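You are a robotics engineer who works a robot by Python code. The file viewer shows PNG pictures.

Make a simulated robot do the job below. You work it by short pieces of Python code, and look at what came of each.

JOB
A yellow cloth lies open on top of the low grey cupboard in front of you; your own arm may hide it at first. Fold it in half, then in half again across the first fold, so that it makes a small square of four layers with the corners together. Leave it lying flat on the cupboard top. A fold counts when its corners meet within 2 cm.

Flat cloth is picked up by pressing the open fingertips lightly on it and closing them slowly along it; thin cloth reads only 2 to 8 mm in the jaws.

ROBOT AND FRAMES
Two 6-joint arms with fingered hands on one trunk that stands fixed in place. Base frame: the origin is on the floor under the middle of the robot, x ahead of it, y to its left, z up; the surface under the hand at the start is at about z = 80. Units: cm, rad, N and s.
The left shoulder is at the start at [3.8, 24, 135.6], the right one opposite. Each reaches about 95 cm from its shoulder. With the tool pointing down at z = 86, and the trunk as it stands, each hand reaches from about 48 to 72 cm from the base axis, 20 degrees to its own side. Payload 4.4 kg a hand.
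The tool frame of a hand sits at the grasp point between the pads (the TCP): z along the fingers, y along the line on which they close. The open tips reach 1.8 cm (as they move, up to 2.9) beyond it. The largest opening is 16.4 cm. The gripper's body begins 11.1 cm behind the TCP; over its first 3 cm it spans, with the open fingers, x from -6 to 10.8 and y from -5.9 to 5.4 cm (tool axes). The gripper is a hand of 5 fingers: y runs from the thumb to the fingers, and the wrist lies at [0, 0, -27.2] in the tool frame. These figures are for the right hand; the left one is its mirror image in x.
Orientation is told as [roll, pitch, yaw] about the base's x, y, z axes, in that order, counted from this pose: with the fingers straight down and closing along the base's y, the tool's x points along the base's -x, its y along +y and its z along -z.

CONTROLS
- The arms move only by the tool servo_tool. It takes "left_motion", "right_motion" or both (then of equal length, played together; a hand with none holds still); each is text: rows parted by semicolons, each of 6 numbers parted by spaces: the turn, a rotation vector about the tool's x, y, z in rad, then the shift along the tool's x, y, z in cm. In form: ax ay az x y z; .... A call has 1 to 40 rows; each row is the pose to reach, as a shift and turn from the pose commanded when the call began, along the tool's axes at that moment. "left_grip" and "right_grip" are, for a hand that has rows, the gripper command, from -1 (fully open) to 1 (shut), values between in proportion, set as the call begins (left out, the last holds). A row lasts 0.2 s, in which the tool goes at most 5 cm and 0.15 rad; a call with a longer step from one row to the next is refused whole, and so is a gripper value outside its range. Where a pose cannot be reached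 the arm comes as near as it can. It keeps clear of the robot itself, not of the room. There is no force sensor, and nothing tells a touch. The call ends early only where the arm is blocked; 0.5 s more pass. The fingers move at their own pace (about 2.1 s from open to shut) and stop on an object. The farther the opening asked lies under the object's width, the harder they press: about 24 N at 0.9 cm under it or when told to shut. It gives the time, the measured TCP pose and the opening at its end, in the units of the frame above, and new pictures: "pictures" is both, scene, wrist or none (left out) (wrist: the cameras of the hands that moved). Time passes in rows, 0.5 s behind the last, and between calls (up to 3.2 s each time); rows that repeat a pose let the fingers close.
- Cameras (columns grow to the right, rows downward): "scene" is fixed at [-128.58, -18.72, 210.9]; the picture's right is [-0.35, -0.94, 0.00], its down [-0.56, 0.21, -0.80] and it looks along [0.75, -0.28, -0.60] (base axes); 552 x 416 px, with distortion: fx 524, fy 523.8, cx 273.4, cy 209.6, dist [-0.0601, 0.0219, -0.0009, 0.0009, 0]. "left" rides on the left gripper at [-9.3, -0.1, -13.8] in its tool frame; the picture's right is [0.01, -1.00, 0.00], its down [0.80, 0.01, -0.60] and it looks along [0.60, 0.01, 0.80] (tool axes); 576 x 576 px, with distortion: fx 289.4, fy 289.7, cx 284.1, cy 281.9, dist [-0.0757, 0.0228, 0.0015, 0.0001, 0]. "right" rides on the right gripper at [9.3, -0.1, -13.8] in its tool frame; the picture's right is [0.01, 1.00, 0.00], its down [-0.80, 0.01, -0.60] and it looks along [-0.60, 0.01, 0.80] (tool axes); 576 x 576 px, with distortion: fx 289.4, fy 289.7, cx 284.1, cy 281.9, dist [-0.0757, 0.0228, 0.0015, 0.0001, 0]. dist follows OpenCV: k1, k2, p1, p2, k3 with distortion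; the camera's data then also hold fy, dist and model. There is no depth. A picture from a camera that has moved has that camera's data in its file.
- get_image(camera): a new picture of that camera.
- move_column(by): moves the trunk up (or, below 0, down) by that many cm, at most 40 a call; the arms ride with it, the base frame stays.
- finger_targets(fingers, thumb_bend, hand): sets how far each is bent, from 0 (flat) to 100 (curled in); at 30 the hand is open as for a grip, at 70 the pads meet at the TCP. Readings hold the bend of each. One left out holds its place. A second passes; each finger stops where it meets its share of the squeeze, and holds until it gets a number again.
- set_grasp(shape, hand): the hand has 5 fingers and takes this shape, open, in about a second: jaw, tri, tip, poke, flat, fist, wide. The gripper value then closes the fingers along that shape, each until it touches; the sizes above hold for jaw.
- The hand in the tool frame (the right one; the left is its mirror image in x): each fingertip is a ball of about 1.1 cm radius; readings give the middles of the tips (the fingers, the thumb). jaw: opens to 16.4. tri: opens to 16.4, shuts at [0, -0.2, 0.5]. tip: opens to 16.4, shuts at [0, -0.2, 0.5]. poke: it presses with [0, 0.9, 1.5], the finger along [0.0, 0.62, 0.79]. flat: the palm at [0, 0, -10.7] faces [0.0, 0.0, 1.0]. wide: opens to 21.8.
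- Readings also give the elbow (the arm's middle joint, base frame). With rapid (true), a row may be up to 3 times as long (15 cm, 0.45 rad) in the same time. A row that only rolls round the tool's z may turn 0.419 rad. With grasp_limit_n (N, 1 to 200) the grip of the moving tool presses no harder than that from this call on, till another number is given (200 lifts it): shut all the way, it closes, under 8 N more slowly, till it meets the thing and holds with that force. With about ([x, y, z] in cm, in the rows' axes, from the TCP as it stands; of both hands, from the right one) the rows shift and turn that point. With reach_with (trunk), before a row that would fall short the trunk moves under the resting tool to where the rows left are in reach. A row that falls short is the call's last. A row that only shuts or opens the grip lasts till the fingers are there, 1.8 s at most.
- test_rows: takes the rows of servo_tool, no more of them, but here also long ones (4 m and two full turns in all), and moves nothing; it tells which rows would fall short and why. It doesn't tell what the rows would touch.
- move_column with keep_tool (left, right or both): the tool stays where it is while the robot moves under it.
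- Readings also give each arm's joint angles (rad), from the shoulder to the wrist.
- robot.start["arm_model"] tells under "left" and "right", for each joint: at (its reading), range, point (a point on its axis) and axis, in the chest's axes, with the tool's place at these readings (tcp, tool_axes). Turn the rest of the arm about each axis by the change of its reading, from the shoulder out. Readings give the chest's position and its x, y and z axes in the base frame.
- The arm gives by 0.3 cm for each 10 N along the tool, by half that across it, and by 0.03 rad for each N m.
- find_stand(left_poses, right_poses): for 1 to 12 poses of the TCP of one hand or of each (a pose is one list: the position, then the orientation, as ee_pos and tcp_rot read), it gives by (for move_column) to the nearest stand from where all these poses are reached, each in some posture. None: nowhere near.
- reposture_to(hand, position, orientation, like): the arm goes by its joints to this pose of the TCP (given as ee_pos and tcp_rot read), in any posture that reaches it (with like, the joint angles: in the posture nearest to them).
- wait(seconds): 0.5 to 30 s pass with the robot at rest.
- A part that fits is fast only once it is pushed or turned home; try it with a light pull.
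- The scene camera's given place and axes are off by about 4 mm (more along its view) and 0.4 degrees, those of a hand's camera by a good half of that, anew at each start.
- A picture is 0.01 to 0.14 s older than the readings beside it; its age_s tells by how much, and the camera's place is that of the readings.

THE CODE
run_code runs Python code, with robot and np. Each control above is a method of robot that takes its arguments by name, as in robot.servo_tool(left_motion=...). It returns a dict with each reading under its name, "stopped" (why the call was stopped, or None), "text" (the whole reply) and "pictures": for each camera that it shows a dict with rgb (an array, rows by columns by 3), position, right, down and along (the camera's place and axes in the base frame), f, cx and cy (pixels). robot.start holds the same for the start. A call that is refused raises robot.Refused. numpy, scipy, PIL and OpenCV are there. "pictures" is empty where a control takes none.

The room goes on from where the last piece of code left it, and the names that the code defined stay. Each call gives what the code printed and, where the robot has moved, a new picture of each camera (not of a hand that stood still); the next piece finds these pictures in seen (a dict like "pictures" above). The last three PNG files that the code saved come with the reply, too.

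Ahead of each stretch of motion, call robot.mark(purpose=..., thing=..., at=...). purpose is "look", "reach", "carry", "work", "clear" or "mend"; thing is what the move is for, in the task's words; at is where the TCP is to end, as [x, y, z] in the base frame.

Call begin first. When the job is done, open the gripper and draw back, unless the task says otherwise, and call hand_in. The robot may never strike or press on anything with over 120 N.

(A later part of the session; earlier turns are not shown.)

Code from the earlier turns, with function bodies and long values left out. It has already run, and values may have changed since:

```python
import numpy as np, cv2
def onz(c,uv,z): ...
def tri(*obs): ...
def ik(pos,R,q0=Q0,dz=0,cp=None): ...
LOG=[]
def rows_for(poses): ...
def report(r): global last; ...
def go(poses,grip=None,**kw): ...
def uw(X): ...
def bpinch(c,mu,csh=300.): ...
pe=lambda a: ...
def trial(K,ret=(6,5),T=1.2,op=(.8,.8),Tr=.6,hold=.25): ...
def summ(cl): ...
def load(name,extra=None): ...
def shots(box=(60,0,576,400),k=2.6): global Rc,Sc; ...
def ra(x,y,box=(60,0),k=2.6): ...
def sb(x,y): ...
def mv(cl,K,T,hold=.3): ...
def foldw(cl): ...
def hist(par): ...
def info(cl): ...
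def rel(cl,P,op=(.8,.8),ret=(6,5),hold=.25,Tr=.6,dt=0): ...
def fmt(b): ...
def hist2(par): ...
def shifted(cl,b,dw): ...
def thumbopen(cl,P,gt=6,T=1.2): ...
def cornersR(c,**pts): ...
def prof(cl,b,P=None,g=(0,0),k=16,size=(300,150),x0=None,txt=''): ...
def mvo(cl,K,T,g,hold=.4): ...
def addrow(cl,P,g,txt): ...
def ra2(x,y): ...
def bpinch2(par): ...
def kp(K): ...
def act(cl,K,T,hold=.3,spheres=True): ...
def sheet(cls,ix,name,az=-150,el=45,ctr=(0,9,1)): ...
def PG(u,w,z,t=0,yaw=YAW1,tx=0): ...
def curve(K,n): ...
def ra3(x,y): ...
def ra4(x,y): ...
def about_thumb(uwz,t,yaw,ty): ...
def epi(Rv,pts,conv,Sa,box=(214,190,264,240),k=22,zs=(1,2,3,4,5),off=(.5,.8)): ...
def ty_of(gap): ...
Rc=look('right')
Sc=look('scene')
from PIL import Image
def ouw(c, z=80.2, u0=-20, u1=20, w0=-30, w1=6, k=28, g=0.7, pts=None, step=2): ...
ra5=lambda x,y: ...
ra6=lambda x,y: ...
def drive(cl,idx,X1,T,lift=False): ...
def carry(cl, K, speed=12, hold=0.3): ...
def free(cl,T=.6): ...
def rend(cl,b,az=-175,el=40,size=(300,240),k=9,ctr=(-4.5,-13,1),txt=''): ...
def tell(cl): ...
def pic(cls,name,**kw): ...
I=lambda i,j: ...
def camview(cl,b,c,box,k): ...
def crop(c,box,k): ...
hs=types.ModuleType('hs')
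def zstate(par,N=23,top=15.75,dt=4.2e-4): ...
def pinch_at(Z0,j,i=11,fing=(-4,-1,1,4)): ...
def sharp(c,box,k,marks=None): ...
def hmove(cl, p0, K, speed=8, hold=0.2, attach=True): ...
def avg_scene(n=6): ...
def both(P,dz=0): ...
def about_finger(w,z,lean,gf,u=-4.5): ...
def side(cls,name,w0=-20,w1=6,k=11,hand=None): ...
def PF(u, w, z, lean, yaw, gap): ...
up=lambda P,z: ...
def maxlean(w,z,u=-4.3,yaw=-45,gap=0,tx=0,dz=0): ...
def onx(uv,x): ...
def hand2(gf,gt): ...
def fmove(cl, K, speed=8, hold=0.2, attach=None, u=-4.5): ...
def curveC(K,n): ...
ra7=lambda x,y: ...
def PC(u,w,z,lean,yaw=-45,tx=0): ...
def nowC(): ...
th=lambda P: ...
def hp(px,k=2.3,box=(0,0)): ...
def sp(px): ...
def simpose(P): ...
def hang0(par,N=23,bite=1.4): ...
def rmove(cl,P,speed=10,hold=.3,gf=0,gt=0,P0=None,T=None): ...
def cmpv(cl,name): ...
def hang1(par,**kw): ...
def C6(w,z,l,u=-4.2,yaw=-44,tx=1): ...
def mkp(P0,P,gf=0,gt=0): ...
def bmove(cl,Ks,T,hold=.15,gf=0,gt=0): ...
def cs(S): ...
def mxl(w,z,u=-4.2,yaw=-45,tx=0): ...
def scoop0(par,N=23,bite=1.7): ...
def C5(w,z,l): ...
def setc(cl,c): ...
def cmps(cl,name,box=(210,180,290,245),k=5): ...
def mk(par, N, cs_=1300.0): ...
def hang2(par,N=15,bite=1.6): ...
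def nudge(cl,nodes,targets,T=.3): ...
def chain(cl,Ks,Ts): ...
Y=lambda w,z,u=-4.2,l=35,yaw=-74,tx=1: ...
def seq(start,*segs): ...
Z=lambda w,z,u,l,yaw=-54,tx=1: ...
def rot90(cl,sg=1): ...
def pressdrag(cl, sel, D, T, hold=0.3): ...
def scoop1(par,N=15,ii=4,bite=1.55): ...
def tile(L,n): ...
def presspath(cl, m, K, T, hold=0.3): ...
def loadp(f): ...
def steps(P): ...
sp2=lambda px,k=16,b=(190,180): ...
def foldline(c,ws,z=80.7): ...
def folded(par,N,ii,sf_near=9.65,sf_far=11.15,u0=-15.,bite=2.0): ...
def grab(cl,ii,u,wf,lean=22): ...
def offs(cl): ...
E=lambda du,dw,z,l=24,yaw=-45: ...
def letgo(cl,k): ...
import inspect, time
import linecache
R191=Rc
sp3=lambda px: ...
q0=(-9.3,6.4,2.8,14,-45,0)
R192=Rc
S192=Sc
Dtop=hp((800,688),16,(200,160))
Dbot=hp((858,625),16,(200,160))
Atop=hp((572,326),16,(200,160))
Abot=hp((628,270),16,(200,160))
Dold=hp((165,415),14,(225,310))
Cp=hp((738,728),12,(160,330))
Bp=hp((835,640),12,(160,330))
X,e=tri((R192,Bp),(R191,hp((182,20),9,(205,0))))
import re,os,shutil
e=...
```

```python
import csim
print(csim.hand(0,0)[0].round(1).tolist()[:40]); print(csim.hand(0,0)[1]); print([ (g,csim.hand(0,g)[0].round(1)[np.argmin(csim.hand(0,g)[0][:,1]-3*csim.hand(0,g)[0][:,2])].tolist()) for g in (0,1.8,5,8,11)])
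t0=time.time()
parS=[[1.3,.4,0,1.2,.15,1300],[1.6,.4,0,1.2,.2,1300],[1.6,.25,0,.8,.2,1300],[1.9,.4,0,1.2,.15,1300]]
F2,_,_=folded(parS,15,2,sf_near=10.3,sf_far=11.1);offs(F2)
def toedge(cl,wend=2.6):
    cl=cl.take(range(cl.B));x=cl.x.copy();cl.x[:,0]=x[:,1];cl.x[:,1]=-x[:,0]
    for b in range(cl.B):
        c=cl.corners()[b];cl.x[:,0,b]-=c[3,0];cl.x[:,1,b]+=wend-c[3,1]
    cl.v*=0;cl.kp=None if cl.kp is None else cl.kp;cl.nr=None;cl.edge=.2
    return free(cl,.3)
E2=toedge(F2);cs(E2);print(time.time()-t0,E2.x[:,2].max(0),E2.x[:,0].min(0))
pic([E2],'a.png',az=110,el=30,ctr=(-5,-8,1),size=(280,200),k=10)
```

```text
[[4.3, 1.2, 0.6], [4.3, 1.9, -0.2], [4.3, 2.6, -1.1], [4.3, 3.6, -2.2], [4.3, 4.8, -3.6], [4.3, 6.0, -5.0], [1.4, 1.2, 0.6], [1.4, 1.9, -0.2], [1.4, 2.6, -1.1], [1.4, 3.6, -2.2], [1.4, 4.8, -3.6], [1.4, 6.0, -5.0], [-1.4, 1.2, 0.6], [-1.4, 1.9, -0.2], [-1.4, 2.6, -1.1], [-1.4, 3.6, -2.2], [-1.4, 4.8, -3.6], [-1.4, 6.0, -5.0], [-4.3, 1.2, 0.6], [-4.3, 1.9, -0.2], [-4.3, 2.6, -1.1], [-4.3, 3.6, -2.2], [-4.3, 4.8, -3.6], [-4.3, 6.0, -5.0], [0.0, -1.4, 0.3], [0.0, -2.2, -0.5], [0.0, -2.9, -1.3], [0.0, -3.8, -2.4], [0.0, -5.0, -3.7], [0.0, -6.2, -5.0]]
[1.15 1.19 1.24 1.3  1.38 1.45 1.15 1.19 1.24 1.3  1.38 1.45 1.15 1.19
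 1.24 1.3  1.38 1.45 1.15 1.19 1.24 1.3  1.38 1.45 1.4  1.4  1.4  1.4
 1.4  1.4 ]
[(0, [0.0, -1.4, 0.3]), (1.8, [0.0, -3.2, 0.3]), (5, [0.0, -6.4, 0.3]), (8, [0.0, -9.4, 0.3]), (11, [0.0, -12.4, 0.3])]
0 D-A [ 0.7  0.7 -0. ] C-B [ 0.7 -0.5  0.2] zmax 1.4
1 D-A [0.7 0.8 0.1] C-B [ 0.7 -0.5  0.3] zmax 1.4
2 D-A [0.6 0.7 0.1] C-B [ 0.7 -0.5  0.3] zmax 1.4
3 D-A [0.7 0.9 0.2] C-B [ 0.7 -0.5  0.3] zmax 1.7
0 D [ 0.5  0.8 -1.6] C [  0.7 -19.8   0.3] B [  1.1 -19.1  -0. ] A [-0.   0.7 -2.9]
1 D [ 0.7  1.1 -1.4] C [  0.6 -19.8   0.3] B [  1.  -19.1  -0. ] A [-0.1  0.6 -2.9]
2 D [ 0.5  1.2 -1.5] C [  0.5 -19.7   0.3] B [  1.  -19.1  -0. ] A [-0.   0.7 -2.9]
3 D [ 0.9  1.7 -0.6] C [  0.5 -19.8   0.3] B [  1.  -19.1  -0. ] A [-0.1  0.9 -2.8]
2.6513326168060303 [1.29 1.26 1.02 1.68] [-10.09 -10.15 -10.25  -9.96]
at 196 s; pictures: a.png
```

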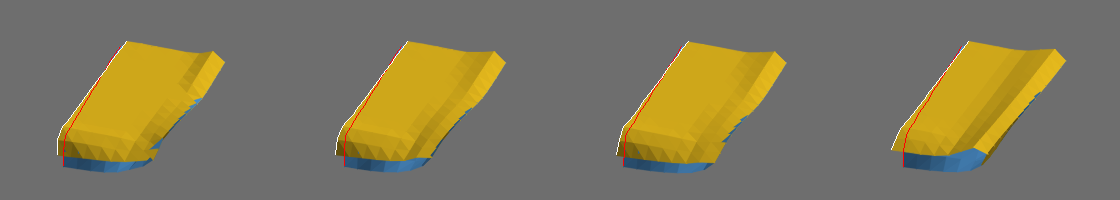

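```python
def toflat(cl,wend=2.7):
    cl=cl.take(range(cl.B));x=cl.x.copy();cl.x[:,0]=x[:,1];cl.x[:,1]=-x[:,0]
    for b in range(cl.B):
        c=cl.corners()[b];cl.x[:,0,b]-=c[3,0];cl.x[:,1,b]+=wend-c[3,1]
    cl.v*=0;cl.nr=None;cl.edge=None
    return cl
def scoop2(cl,up,wf=1.8,zf=2.2,lean=20):
    K=[(up,2.5,-1.,lean,-45,0),(up,2.42,.8,lean,-45,0),(up,wf,zf,lean,-45,0)]
    a=bmove(cl,[K]*cl.B,.5,.05,gf=-.4,gt=10)
    b=bmove(a,[[K[-1],np.add(K[-1],(0,0,.001,0,0,0))]]*cl.B,.5,.1,gf=-.4,gt=(6,.7))
    return a,b,K[-1]
t0=time.time()
E2=toflat(F2)
sa,sb,kp_=scoop2(E2,-4.4);cs(sb);print(time.time()-t0)
pic([sa,sb],'a.png',az=60,el=20,ctr=(-5,-4,1),size=(280,200),k=13)
p,R=simpose(PC(*kp_));c=p+R@np.array([0,-.5,.42]);print(c)
N=15
for b in range(4):
    d=np.linalg.norm(sb.x[:,:,b]-c,axis=1);o=np.argsort(d)[:8];print(b,[(int(i//N),int(i%N),round(float(d[i]),1)) for i in o])
```

```text
0 D [0.2 1.1 2.6] C [  0.8 -19.5   0.2] B [  1.2 -19.    0. ] A [0.  1.2 2.7]
1 D [0.2 1.2 2.9] C [  0.6 -19.5   0.3] B [  1. -19.   0.] A [-0.1  1.5  3. ]
2 D [0.1 1.3 2.9] C [  0.5 -19.5   0.3] B [  1. -19.   0.] A [-0.1  1.5  3. ]
3 D [0.6 1.  2.8] C [  0.5 -19.7   0.3] B [  1. -19.   0.] A [-0.1  1.5  3. ]
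6.148953914642334
[-4.4   0.46  2.13]
0 [(0, 11, 0.8), (1, 11, 0.8), (0, 3, 0.9), (1, 3, 0.9), (0, 2, 1.6), (1, 2, 1.6), (0, 12, 1.7), (1, 12, 1.7)]
1 [(1, 11, 0.6), (1, 3, 0.6), (0, 11, 1.0), (0, 3, 1.1), (1, 2, 1.4), (1, 12, 1.6), (1, 10, 1.7), (0, 2, 1.7)]
2 [(1, 11, 0.6), (1, 3, 0.7), (0, 11, 1.0), (0, 3, 1.1), (1, 2, 1.4), (1, 12, 1.5), (0, 2, 1.7), (0, 12, 1.7)]
3 [(1, 3, 0.5), (1, 11, 0.5), (0, 11, 1.2), (0, 3, 1.3), (1, 2, 1.3), (1, 10, 1.4), (0, 10, 1.7), (0, 2, 1.8)]
at 196 s; pictures: a.png
```

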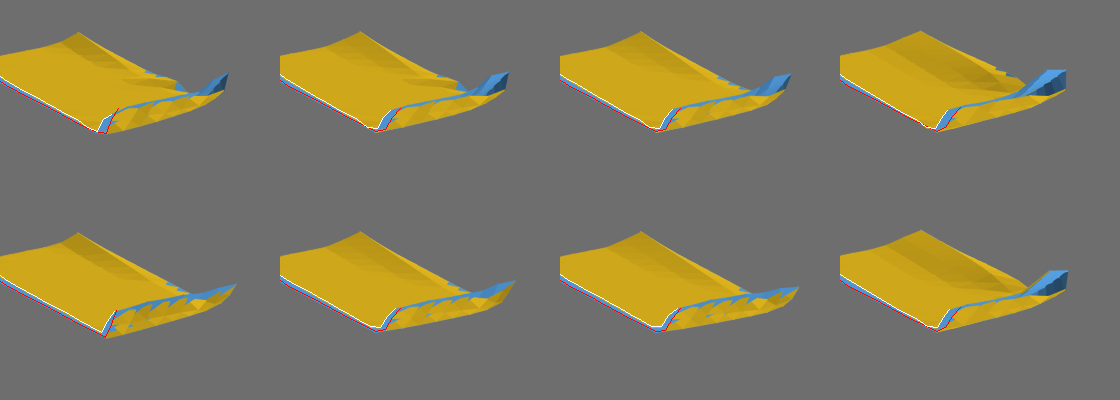

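```python
def hold2(sb,kp_,js=(3,11)):
    cl=sb.take(range(sb.B));p,R=simpose(PC(*kp_));cl.attach([i*15+j for i in (0,1) for j in js],np.tile(p,(cl.B,1)),np.tile(R,(cl.B,1,1)));return cl
H2=hold2(sb,kp_)
def res2(cl):
    for b,c in enumerate(cl.corners()):
        X=cl.x[:,:,b];t1=X[7];t2=X[14*15+7];f=lambda v:np.round(v.astype(float),1).tolist()
        print(b,'A-B',f(c[3]-c[2]),'D-C',f(c[0]-c[1]),'D-A',f(c[0]-c[3]),'C-B',f(c[1]-c[2]),'tube',f(t1-t2),'B',f(c[2][:2]),'zmax %.1f wmax %.1f'%(X[:,2].max(),X[:,1].max()))
Z=lambda w,z,l,u=-4.4,yaw=-45,tx=0:(u,w,z,l,yaw,tx)
TR=[seq(kp_,[Z(.8,6,15),Z(-3,10,5),Z(-8,11.5,-5)],[Z(-13,9.5,-15),Z(-15.8,6.5,-25)],[Z(-16.8,3.2,-30)]),
    seq(kp_,[Z(.8,7,15),Z(-3,12,5),Z(-9,14,-5)],[Z(-14,11,-15),Z(-16.3,7,-25)],[Z(-16.8,3.2,-30)]),
    seq(kp_,[Z(.8,5,15),Z(-3,7.5,5),Z(-8,8.5,-5)],[Z(-13,7.5,-15),Z(-15.8,5.5,-25)],[Z(-16.8,3.2,-30)])]
t0=time.time()
res=chain(H2.take([1,3]*3),[TR[i//2] for i in range(6)],[1.0,.8,.4]);res2(res[-1]);print(time.time()-t0)
pic(res,'a.png',az=15,el=20,ctr=(-5,-10,5),size=(230,200),k=8)
```

```text
0 A-B [-1.1, -0.4, 3.1] D-C [-1.3, -0.9, 0.9] D-A [-0.6, -1.3, -1.9] C-B [-0.4, -0.8, 0.3] tube [-0.9, -0.3, 2.4] B [1.1, -18.2] zmax 3.2 wmax -8.5
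1 A-B [-1.2, -0.5, 3.2] D-C [-0.1, -0.0, 2.1] D-A [0.4, -0.8, -0.9] C-B [-0.7, -1.3, 0.2] tube [-0.6, -0.6, 2.0] B [1.1, -18.1] zmax 3.4 wmax -8.6
2 A-B [-1.4, -2.6, 3.1] D-C [-1.4, -3.0, 2.0] D-A [-0.3, -1.2, -0.9] C-B [-0.3, -0.8, 0.2] tube [-0.1, -3.0, 2.4] B [1.1, -16.8] zmax 3.2 wmax -8.1
3 A-B [-1.4, -2.7, 3.2] D-C [-0.7, -2.7, 2.2] D-A [0.3, -1.0, -0.7] C-B [-0.4, -1.0, 0.3] tube [-0.2, -3.1, 2.2] B [1.2, -16.5] zmax 3.4 wmax -8.2
4 A-B [-1.1, 0.3, 3.0] D-C [-0.9, 0.2, 1.3] D-A [-0.3, -1.1, -1.5] C-B [-0.5, -0.9, 0.3] tube [-0.8, 0.3, 2.2] B [1.1, -19.0] zmax 3.2 wmax -8.7
5 A-B [-1.1, 0.2, 3.3] D-C [-0.2, 0.4, 2.0] D-A [0.4, -0.9, -1.0] C-B [-0.6, -1.1, 0.3] tube [-0.5, -0.1, 2.0] B [1.0, -18.9] zmax 3.4 wmax -8.7
19.847604036331177
at 196 s; pictures: a.png
```

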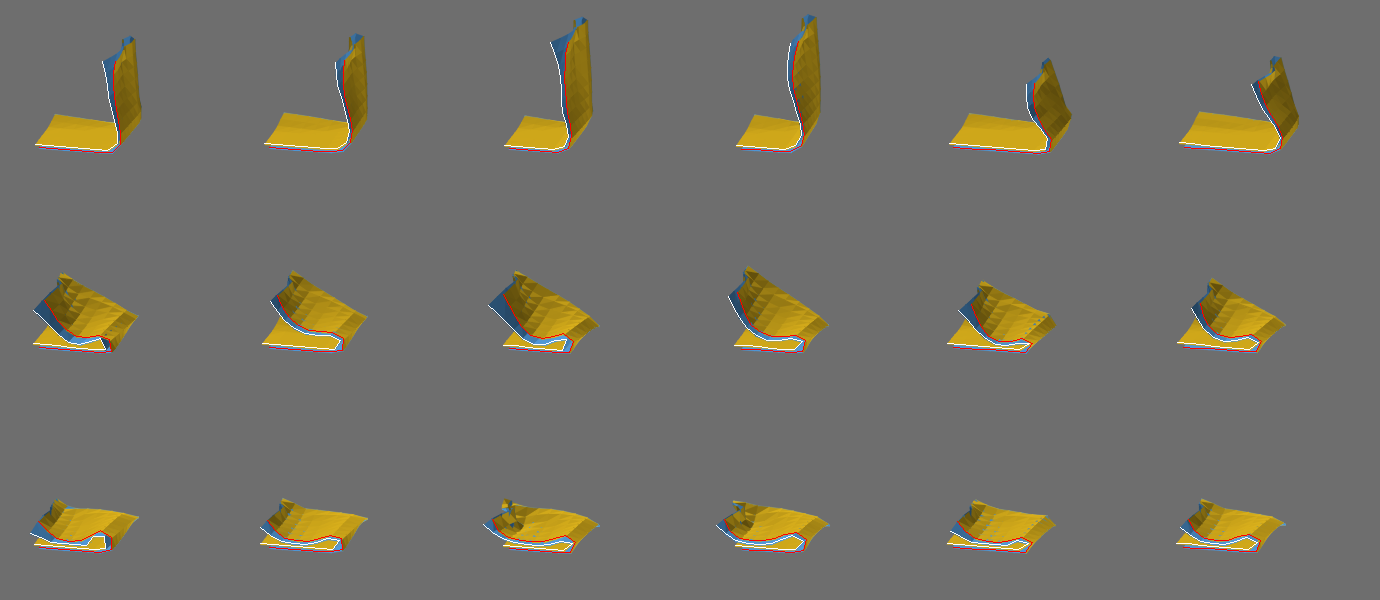

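```python
seenb=set()
for r_ in LOG:
    k=tuple(np.round(r_['right_bend'],0))+(r_['right_shape'],)
    if k in seenb: continue
    seenb.add(k);T=np.array(r_['right_fingertips']);print(r_['clock'],k,r_['right_finger_gap'],T[:4,1].round(1),T[:4,2].round(1),T[4])
qn=np.array(last['right_joint angles'])
for K in [(-27.5,-9,2.4,18,45,0),(-25.7,-9,-1.5,18,45,0),(-22,-9,2.2,20,45,0),(-12,-9,11,-5,45,0),(-3.5,-9,3.5,-25,45,0),(-3.5,-9,3.5,-35,45,0)]:
    p,R=PC(*K);q,e=ik(p,R,qn,0);print(K,np.round(q,2),round(e,3),'wrist',np.round(uw(p-27.2*R[:,2]),1))
```

```text
3.1 (np.float64(55.0), np.float64(55.0), 'jaw') 6.25 [4.2 4.2 4.1 4.2] [0.6 0.6 0.6 0.6] [ 0.04 -4.48  0.31]
4.4 (np.float64(61.0), np.float64(61.0), 'jaw') 3.71 [2.9 2.9 2.9 2.9] [0.6 0.6 0.6 0.6] [-0.01 -3.17  0.28]
6.5 (np.float64(61.0), np.float64(62.0), 'jaw') 3.44 [2.9 2.9 2.9 2.9] [0.8 0.7 0.8 0.7] [ 0.03 -3.12  0.37]
7.2 (np.float64(65.0), np.float64(64.0), 'jaw') 2.26 [2.2 2.2 2.2 2.2] [0.6 0.6 0.6 0.6] [ 0.09 -2.53  0.29]
9.9 (np.float64(71.0), np.float64(70.0), 'jaw') 0.0 [0.8 0.8 0.8 0.8] [0.7 0.6 0.7 0.7] [ 0.01 -1.69  0.45]
24.1 (np.float64(72.0), np.float64(64.0), 'fingers') 4.44 [0.5 0.5 0.5 0.5] [0.5 0.5 0.5 0.5] [ 0.01 -3.61  0.85]
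25.1 (np.float64(72.0), np.float64(40.0), 'fingers') 5.7 [0.5 0.5 0.5 0.5] [0.5 0.5 0.5 0.5] [-0.01 -5.28  0.87]
26.3 (np.float64(72.0), np.float64(38.0), 'fingers') 6.59 [0.5 0.5 0.5 0.5] [0.5 0.5 0.5 0.5] [-0.01 -6.42  0.83]
28.7 (np.float64(41.0), np.float64(41.0), 'jaw') 11.86 [7.2 7.1 7.2 7. ] [0.6 0.6 0.5 0.7] [-0.02 -7.35  0.27]
34.8 (np.float64(57.0), np.float64(56.0), 'jaw') 5.38 [3.8 3.8 3.8 3.8] [0.8 0.7 0.6 0.8] [ 0.06 -4.21  0.33]
35.9 (np.float64(64.0), np.float64(63.0), 'jaw') 2.97 [2.3 2.4 2.4 2.3] [0.6 0.6 0.6 0.6] [ 0.05 -2.85  0.16]
40.0 (np.float64(58.0), np.float64(58.0), 'jaw') 4.98 [3.6 3.6 3.6 3.6] [0.7 0.6 0.7 0.7] [-0.03 -3.91  0.31]
41.7 (np.float64(68.0), np.float64(67.0), 'jaw') 1.18 [1.5 1.5 1.5 1.5] [0.6 0.6 0.6 0.6] [-0.06 -1.73  0.26]
44.7 (np.float64(70.0), np.float64(68.0), 'jaw') 0.6 [1.2 1.1 1.2 1.2] [0.6 0.6 0.5 0.5] [-0.06 -1.55  0.19]
46.3 (np.float64(50.0), np.float64(51.0), 'jaw') 7.93 [5.2 5.1 5.1 5.1] [0.7 0.7 0.7 0.7] [-0.02 -5.37  0.42]
56.1 (np.float64(62.0), np.float64(60.0), 'jaw') 3.73 [2.8 2.8 2.8 2.8] [0.8 0.7 0.7 0.7] [-0.01 -3.41  0.28]
57.4 (np.float64(63.0), np.float64(63.0), 'jaw') 2.98 [2.6 2.6 2.6 2.5] [0.7 0.6 0.6 0.6] [-0.04 -2.83  0.35]
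59.1 (np.float64(71.0), np.float64(66.0), 'jaw') 0.35 [0.7 0.7 0.6 0.7] [0.8 0.8 0.6 0.6] [-0.01 -2.46  0.27]
60.9 (np.float64(71.0), np.float64(67.0), 'jaw') 0.2 [0.7 0.7 0.6 0.7] [0.8 0.8 0.6 0.6] [-0.03 -1.98  0.28]
64.5 (np.float64(60.0), np.float64(61.0), 'jaw') 4.04 [3.2 3.2 3.2 3.3] [0.6 0.6 0.6 0.6] [ 0.02 -3.04  0.21]
66.1 (np.float64(60.0), np.float64(60.0), 'jaw') 4.22 [3.  3.1 3.2 3. ] [0.6 0.6 0.6 0.6] [ 0.   -3.51  0.25]
69.0 (np.float64(65.0), np.float64(65.0), 'jaw') 2.54 [2.2 2.3 2.3 2.4] [0.6 0.7 0.7 0.6] [ 0.03 -2.18  0.12]
70.3 (np.float64(67.0), np.float64(67.0), 'jaw') 1.88 [1.9 1.9 1.9 1.9] [0.4 0.6 0.5 0.5] [ 0.03 -1.68 -0.02]
71.5 (np.float64(69.0), np.float64(69.0), 'jaw') 1.06 [1.4 1.4 1.4 1.4] [0.5 0.5 0.6 0.6] [ 0.03 -1.09 -0.13]
73.4 (np.float64(69.0), np.float64(76.0), 'jaw') 0.87 [1.3 1.2 1.3 1.2] [0.5 0.5 0.6 0.5] [ 0.01 -1.11  0.08]
76.4 (np.float64(70.0), np.float64(76.0), 'jaw') 0.84 [1.3 1.2 1.3 1.2] [0.5 0.5 0.6 0.5] [ 0.01 -1.11  0.08]
77.9 (np.float64(59.0), np.float64(60.0), 'jaw') 4.42 [3.2 3.3 3.3 3.3] [0.6 0.6 0.6 0.5] [-0.03 -3.11  0.15]
79.8 (np.float64(59.0), np.float64(59.0), 'jaw') 4.62 [3.5 3.4 3.4 3.4] [0.6 0.6 0.6 0.6] [ 0.07 -3.7   0.29]
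86.8 (np.float64(64.0), np.float64(41.0), 'fingers') 8.35 [2.3 2.3 2.3 2.3] [0.9 0.9 0.9 0.9] [-0.03 -6.52  0.6 ]
88.1 (np.float64(72.0), np.float64(34.0), 'fingers') 9.0 [0.7 0.7 0.6 0.7] [0.4 0.4 0.5 0.4] [ 0.06 -8.92  0.24]
89.8 (np.float64(72.0), np.float64(0.0), 'fingers') 11.24 [0.7 0.7 0.6 0.7] [0.4 0.4 0.5 0.4] [ -0.05 -11.28  -0.66]
97.1 (np.float64(72.0), np.float64(31.0), 'fingers') 6.55 [0.7 0.7 0.6 0.7] [0.4 0.4 0.5 0.4] [ 0.01 -6.    1.45]
98.4 (np.float64(72.0), np.float64(70.0), 'fingers') 4.24 [0.7 0.7 0.6 0.7] [0.4 0.4 0.5 0.4] [ 0.02 -3.07  1.34]
105.5 (np.float64(71.0), np.float64(70.0), 'fingers') 3.35 [0.9 0.9 0.8 0.9] [0.5 0.3 0.4 0.4] [-0.01 -1.48  0.45]
119.6 (np.float64(72.0), np.float64(61.0), 'fingers') 4.37 [0.7 0.8 0.7 0.7] [0.4 0.4 0.4 0.4] [ 0.04 -3.35  0.37]
123.3 (np.float64(72.0), np.float64(57.0), 'fingers') 4.91 [0.7 0.8 0.7 0.7] [0.4 0.4 0.4 0.4] [ 0.06 -4.14  0.35]
124.6 (np.float64(72.0), np.float64(41.0), 'fingers') 7.46 [0.7 0.8 0.7 0.7] [0.4 0.4 0.4 0.4] [ 0.05 -7.14  0.35]
129.4 (np.float64(72.0), np.float64(2.0), 'fingers') 11.56 [0.5 0.4 0.6 0.5] [0.3 0.3 0.3 0.3] [ -0.04 -11.67  -1.06]
136.9 (np.float64(72.0), np.float64(32.0), 'fingers') 8.81 [0.6 0.6 0.6 0.6] [0.3 0.2 0.4 0.3] [ 0.   -8.65  0.5 ]
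142.9 (np.float64(71.0), np.float64(71.0), 'fingers') 3.33 [0.8 0.9 0.9 0.9] [0.4 0.4 0.4 0.4] [-0.01 -1.32  0.28]
155.0 (np.float64(72.0), np.float64(60.0), 'fingers') 4.49 [0.7 0.7 0.7 0.6] [0.4 0.4 0.4 0.4] [-0.02 -3.53  0.44]
173.7 (np.float64(72.0), np.float64(42.0), 'fingers') 7.31 [0.6 0.6 0.6 0.6] [0.3 0.3 0.3 0.3] [ 0.01 -7.09  0.34]
(-27.5, -9, 2.4, 18, 45, 0) [-0.64  0.77  0.    2.27 -2.77  1.34  1.11] 0.0 wrist [-35.4  -9.   28.9]
(-25.7, -9, -1.5, 18, 45, 0) [-0.59  0.68  0.    2.13 -2.8   1.28  1.01] 0.0 wrist [-33.6  -9.   25. ]
(-22, -9, 2.2, 20, 45, 0) [-0.56  0.86  0.    2.16 -2.71  1.28  1.13] 0.0 wrist [-30.8  -9.   28.4]
(-12, -9, 11, -5, 45, 0) [-0.13  1.23  0.    1.67 -1.86  1.53  0.83] 0.0 wrist [-8.9 -9.  38.4]
(-3.5, -9, 3.5, -25, 45, 0) [ 0.73  0.86  0.    0.18 -2.4   1.65  0.02] 1.06 wrist [ 8.8 -9.  28.2]
(-3.5, -9, 3.5, -35, 45, 0) [ 0.73  0.86  0.    0.18 -2.4   1.74  0.02] 4.61 wrist [12.9 -9.  25.7]
at 196 s; pictures: none, as the robot has not moved
```

```python
Image.fromarray(sharp(R192,(150,0,350,80),6)).save('a.png')
def und(c,px):
    K=np.array([[c['f'],0,c['cx']],[0,c.get('fy',c['f']),c['cy']],[0,0,1]]);return cv2.undistortPoints(np.array(px,float).reshape(-1,1,2),K,np.array(c['dist'],float)).reshape(-1,2)
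def line(c,a,b):
    q=und(c,[hp(a,2.6),hp(b,2.6)]);return np.cross(np.r_[q[0],1],np.r_[q[1],1])
x=np.cross(line(R192,(500,86),(493,2)),line(R192,(872,150),(552,1)));x/=x[2]
d=np.array(R192['right'])*x[0]+np.array(R192['down'])*x[1]+np.array(R192['along']);c0=np.array(R192['position'])
for z in (0,-.2,-.4,-.6): print(z,np.round(uw(c0+d*(80+z-c0[2])/d[2]),2),np.round(uw(onz(R192,hp((500,86),2.6),80+z)),2),np.round(uw(onz(R192,hp((20,101),2.6),80+z)),2),np.round(uw(onz(S192,sp3((85,843)),80+z)),2))
print('vertical edges',[np.round(uw(onz(R192,hp(p,2.6),z)),1).tolist() for p in [(872,150),(872,170),(878,178)] for z in (0,5,8)])
Image.fromarray(ouw(S192,80,-26,-12,-24,4,36)).save('b.png')
```

```text
0 [-22.19   0.3    0.  ] [-20.62   0.19   0.  ] [-20.64 -11.58   0.  ] [-21.74  -0.13   0.  ]
-0.2 [-22.23   0.19  -0.2 ] [-20.64   0.09  -0.2 ] [-20.66 -11.83  -0.2 ] [-21.53   0.02  -0.2 ]
-0.4 [-22.27   0.09  -0.4 ] [-20.65  -0.02  -0.4 ] [-20.68 -12.08  -0.4 ] [-21.33   0.17  -0.4 ]
-0.6 [-22.3   -0.02  -0.6 ] [-20.67  -0.13  -0.6 ] [-20.7  -12.33  -0.6 ] [-21.13   0.31  -0.6 ]
vertical edges [[-22.2, -0.9, -80.0], [-22.0, -0.4, -75.0], [-21.9, -0.1, -72.0], [-20.5, -0.7, -80.0], [-20.4, -0.2, -75.0], [-20.3, 0.1, -72.0], [-19.8, -0.0, -80.0], [-19.7, 0.5, -75.0], [-19.7, 0.7, -72.0]]
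at 196 s; pictures: a.png, b.png
```

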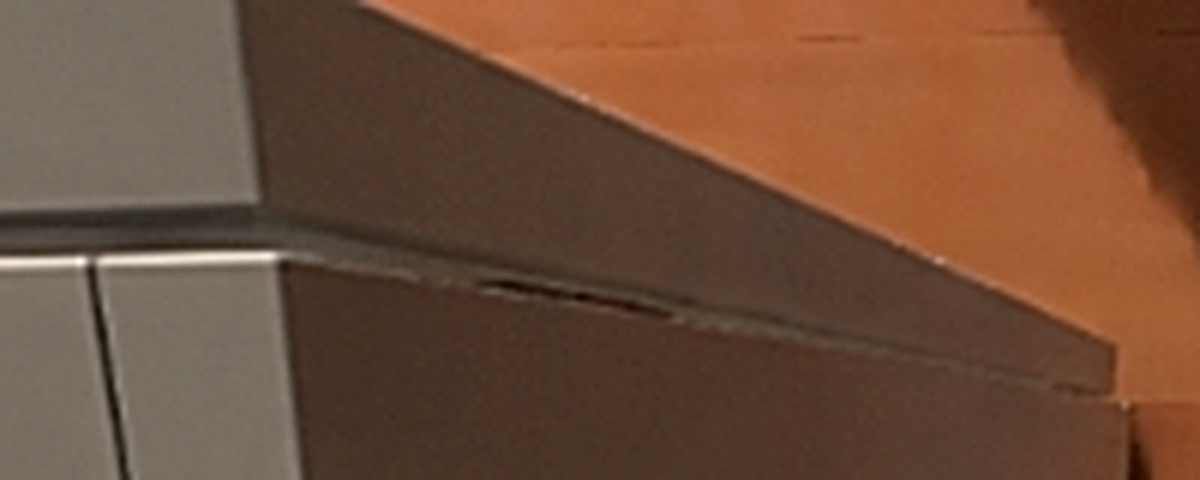

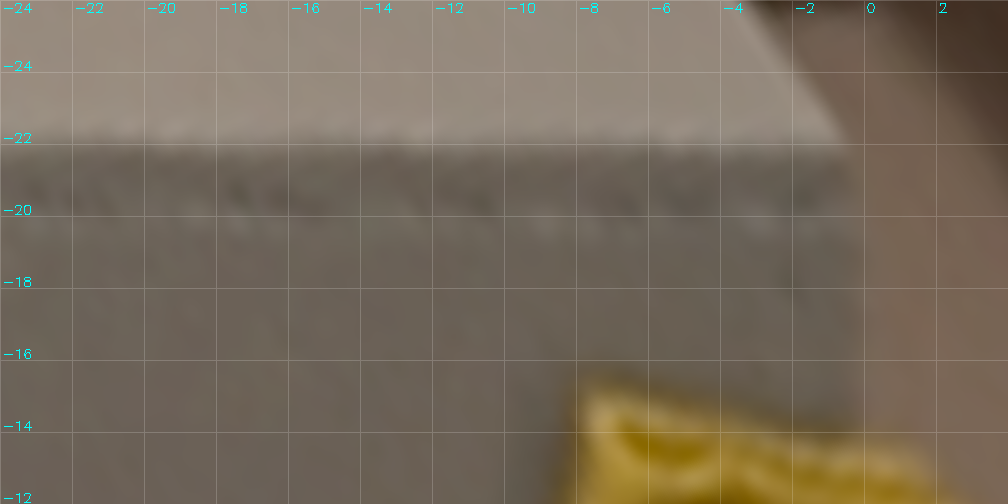

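```python
q1=(-3.6,-3.4,1.8,15,-53.3,0);q2=(-14.3,-7.5,1.8,15,-42.8,0)
P1=curveC([q0,(-8.2,4.6,4.9,14,-47,0),(-5.0,-1.2,5.0,15,-52,0),(-3.7,-3.3,3.4,15,-53.3,0),q1],11)
P2=curveC([q1,(-5.5,-5.8,1.8,15,-49,0),(-9.5,-7.2,1.8,15,-44,0),q2],13)
print(steps(P1+P2));t_=robot.test_rows(right_motion=rows_for(P1+P2))['text'];print(t_)
if t_.startswith('every row'):
    robot.mark(purpose='carry',thing='yellow cloth',at=np.round(P2[-1][0],1).tolist())
    r=go(P1+P2)
    shots((0,0,576,450),2.2)
    Image.fromarray(ouw(Rc,80.4,-28,2,-20,2,36)).save('c.png')
    Image.fromarray(sharp(Sc,(185,185,265,255),14)).save('b.png')
```

```text
(np.float64(1.66), 0.027)
every row is in reach
right fingertips at the last pose, as now bent (base frame): [[28.6, -51.3, 81.5], [30.7, -53.2, 81.6], [32.7, -55.1, 81.6], [34.9, -57.1, 81.6], [23.8, -62.7, 86.1]]
t 201.0 stopped None pos [ 31.55 -54.58  82.26] err [ 0.11 -0.15 -0.1 ] rot err [ 0.18 -0.49 -0.28] gap 11.61 bend [72.0, 0.0]
 tips [[4.35, 0.64, 0.33], [1.43, 0.55, 0.33], [-1.38, 0.59, 0.31], [-4.31, 0.62, 0.31], [-0.05, -11.76, -0.96]] q [-0.07, 0.799, 0.0, 1.717, -2.534, 1.784, 2.375]
 tips world [[28.7, -51.26, 81.74], [30.8, -53.29, 81.79], [32.9, -55.15, 81.82], [35.08, -57.11, 81.83], [24.08, -62.79, 86.27]]
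at 201 s; pictures: scene, right, a.png, c.png, b.png
```

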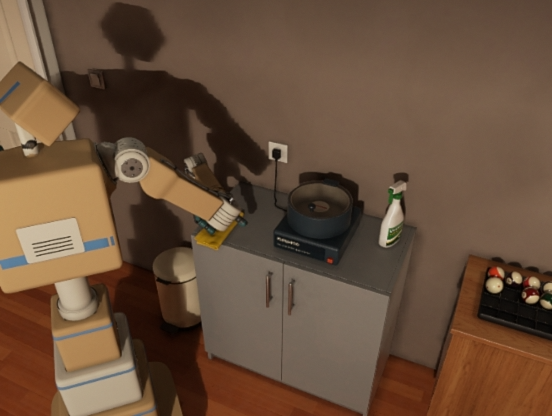

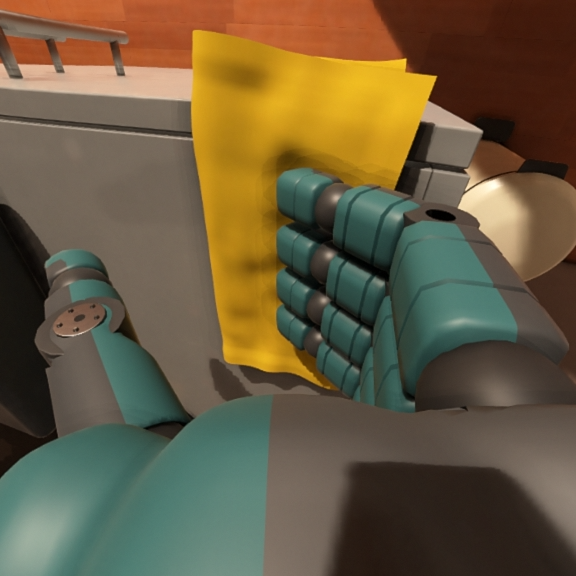

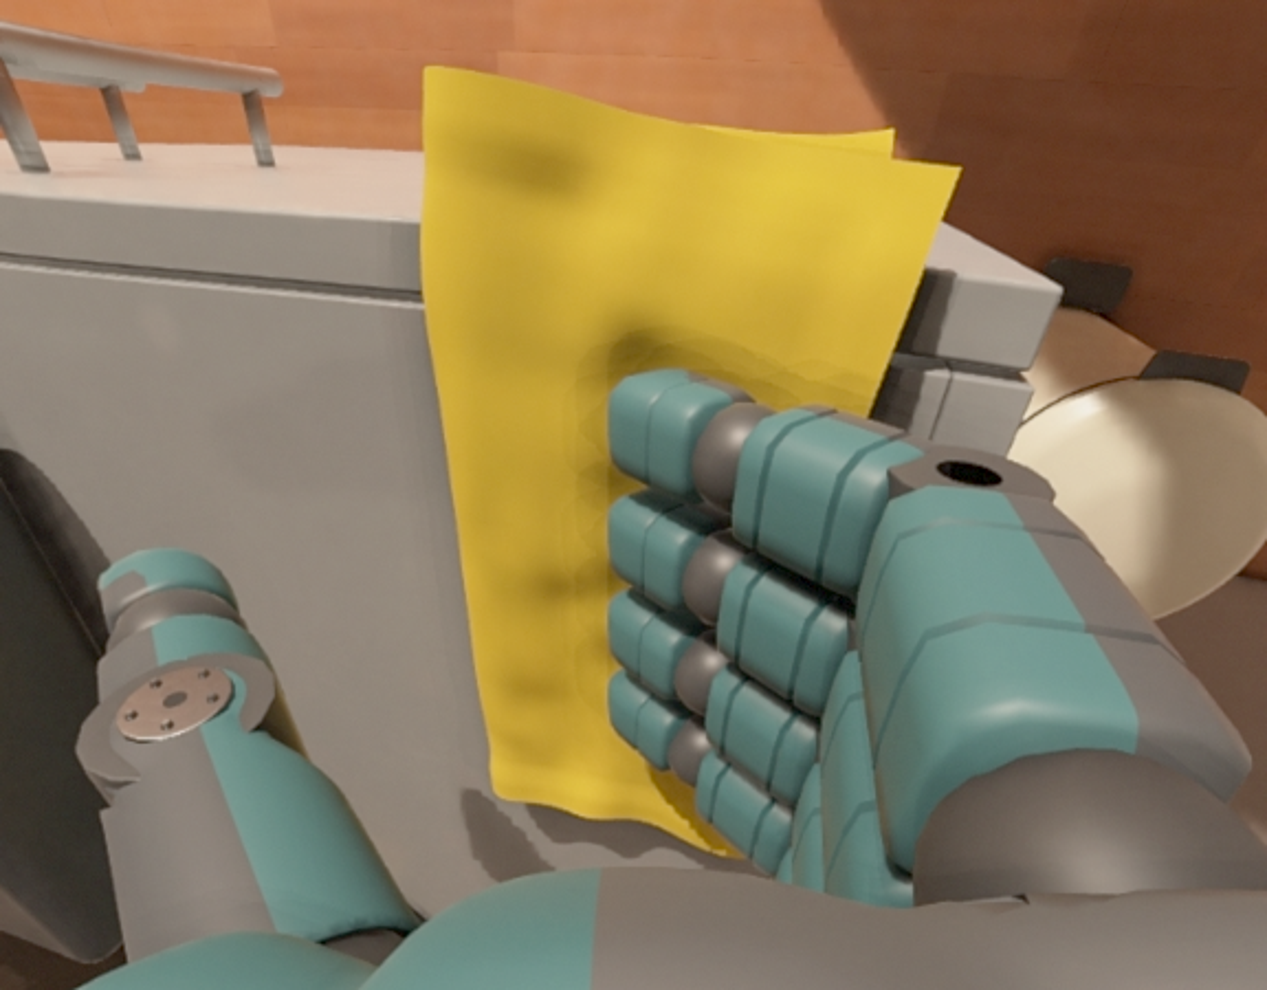

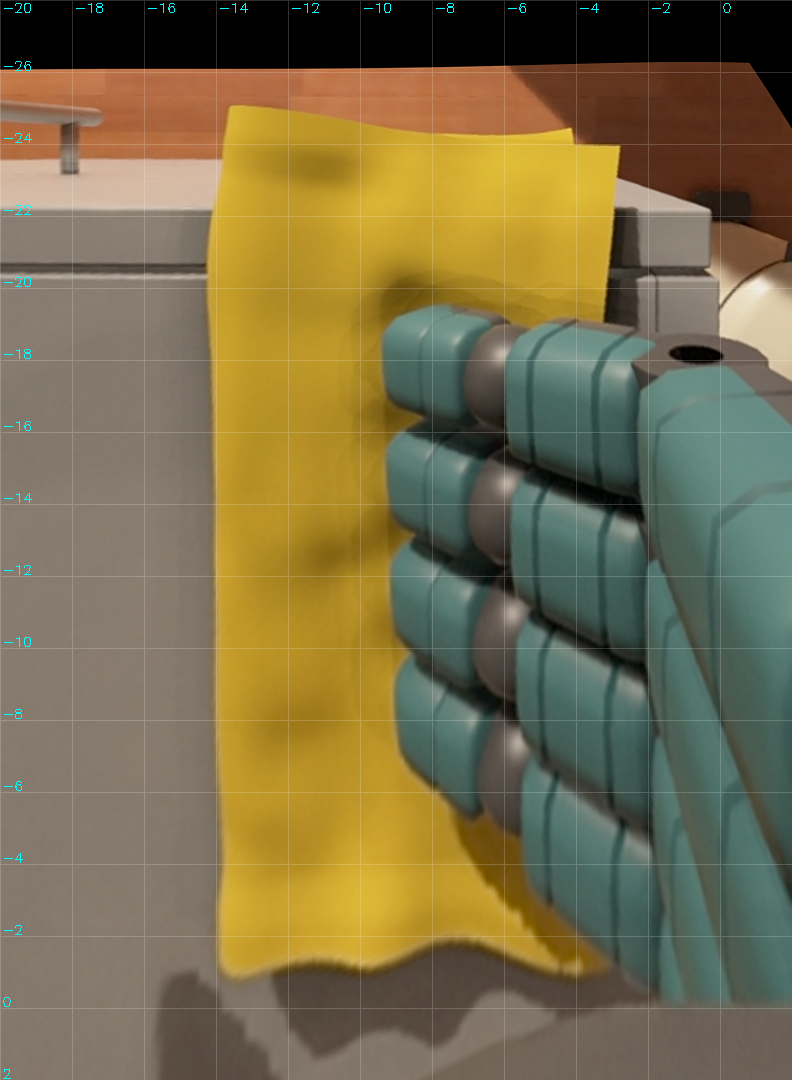

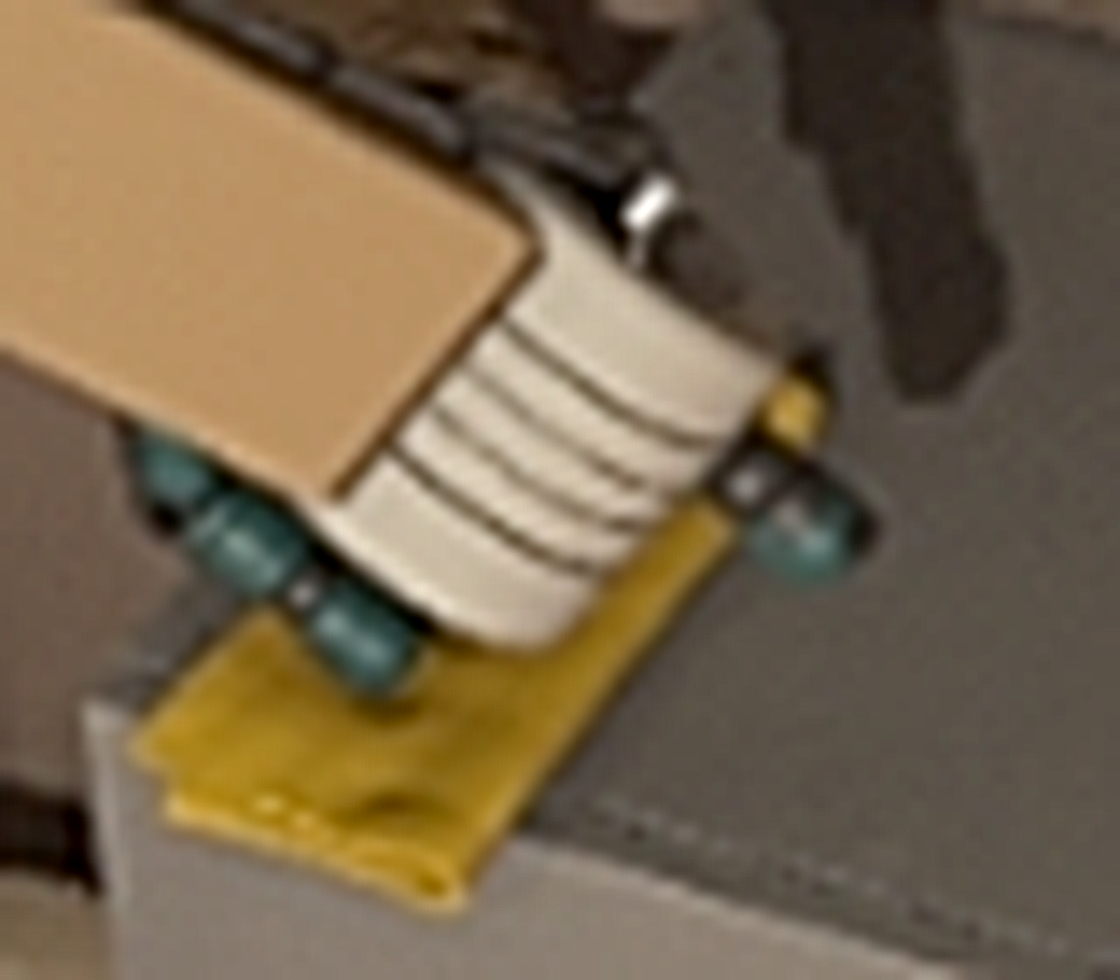

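```python
R193=Rc;S193=Sc
sp4=lambda px:sp2(px,14,(185,185))
print('cam',np.round(uw(np.array(Rc['position'])),2))
for nm,a,b in [('A',(894,128),(163,815)),('D',(961,167),(128,750)),('tube',(426,68),(468,895)),('door corner',(1061,288),(82,707))]:
    X,e=tri((Rc,hp(a,2.2)),(Sc,sp4(b)));print(nm,np.round(uw(X),2),e)
print('far end',[np.round(uw(onz(Rc,hp(p,2.2),80+z)),2).tolist() for p,z in [((495,795),1.3),((620,820),.7),((735,857),1.1)]])
```

```text
cam [-23.86  -5.15  15.55]
A [-24.45  -4.15  -0.61] [0.09, 0.09]
D [-23.93  -2.92   0.92] [0.05, 0.05]
tube [-24.86 -13.94   0.15] [0.29, 0.29]
door corner [-22.15  -0.28   0.22] [0.03, 0.03]
far end [[-2.36, -13.34, 1.3], [-2.02, -8.23, 0.7], [-2.14, -3.54, 1.1]]
at 201 s; pictures: none, as the robot has not moved
```

```python
s0=(-27.9,-7.3,2.2,17,45,0)
P=curveC([q2,(-14.5,-7.5,4.3,15,-40,0),(-18.5,-7.4,5.8,15,-10,0),(-24.5,-7.3,5.4,16,28,0),(-27.4,-7.3,3.8,17,43,0),s0],19)
print(steps(P));t_=robot.test_rows(right_motion=rows_for(P))['text'];print(t_)
if t_.startswith('every row') and steps(P)[1]<.15:
    robot.mark(purpose='reach',thing='yellow cloth',at=np.round(P[-1][0],1).tolist())
    r=go(P)
    shots((0,0,450,420),2.6)
    Image.fromarray(ouw(Rc,80.4,-28,2,-20,2,36)).save('c.png')
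    Image.fromarray(sharp(Sc,(185,185,265,255),14)).save('b.png')
```

```text
(np.float64(1.08), 0.141)
every row is in reach
right fingertips at the last pose, as now bent (base frame): [[19.2, -47.5, 81.9], [21.3, -45.4, 81.9], [23.3, -43.4, 81.9], [25.3, -41.4, 81.9], [30.4, -52.5, 86.8]]
t 205.2 stopped None pos [ 22.65 -44.64  82.32] err [-0.07  0.   -0.46] rot err [ 0.19  0.12 -0.37] gap 11.65 bend [72.0, 0.0]
 tips [[4.35, 0.64, 0.33], [1.43, 0.55, 0.33], [-1.38, 0.59, 0.31], [-4.31, 0.62, 0.31], [-0.05, -11.76, -0.96]] q [-0.613, 0.686, 0.0, 2.276, -2.803, 1.393, 1.058]
 tips world [[19.22, -47.37, 81.83], [21.34, -45.36, 81.85], [23.28, -43.33, 81.84], [25.32, -41.22, 81.82], [30.48, -52.29, 86.71]]
at 205 s; pictures: scene, right, a.png, c.png, b.png
```

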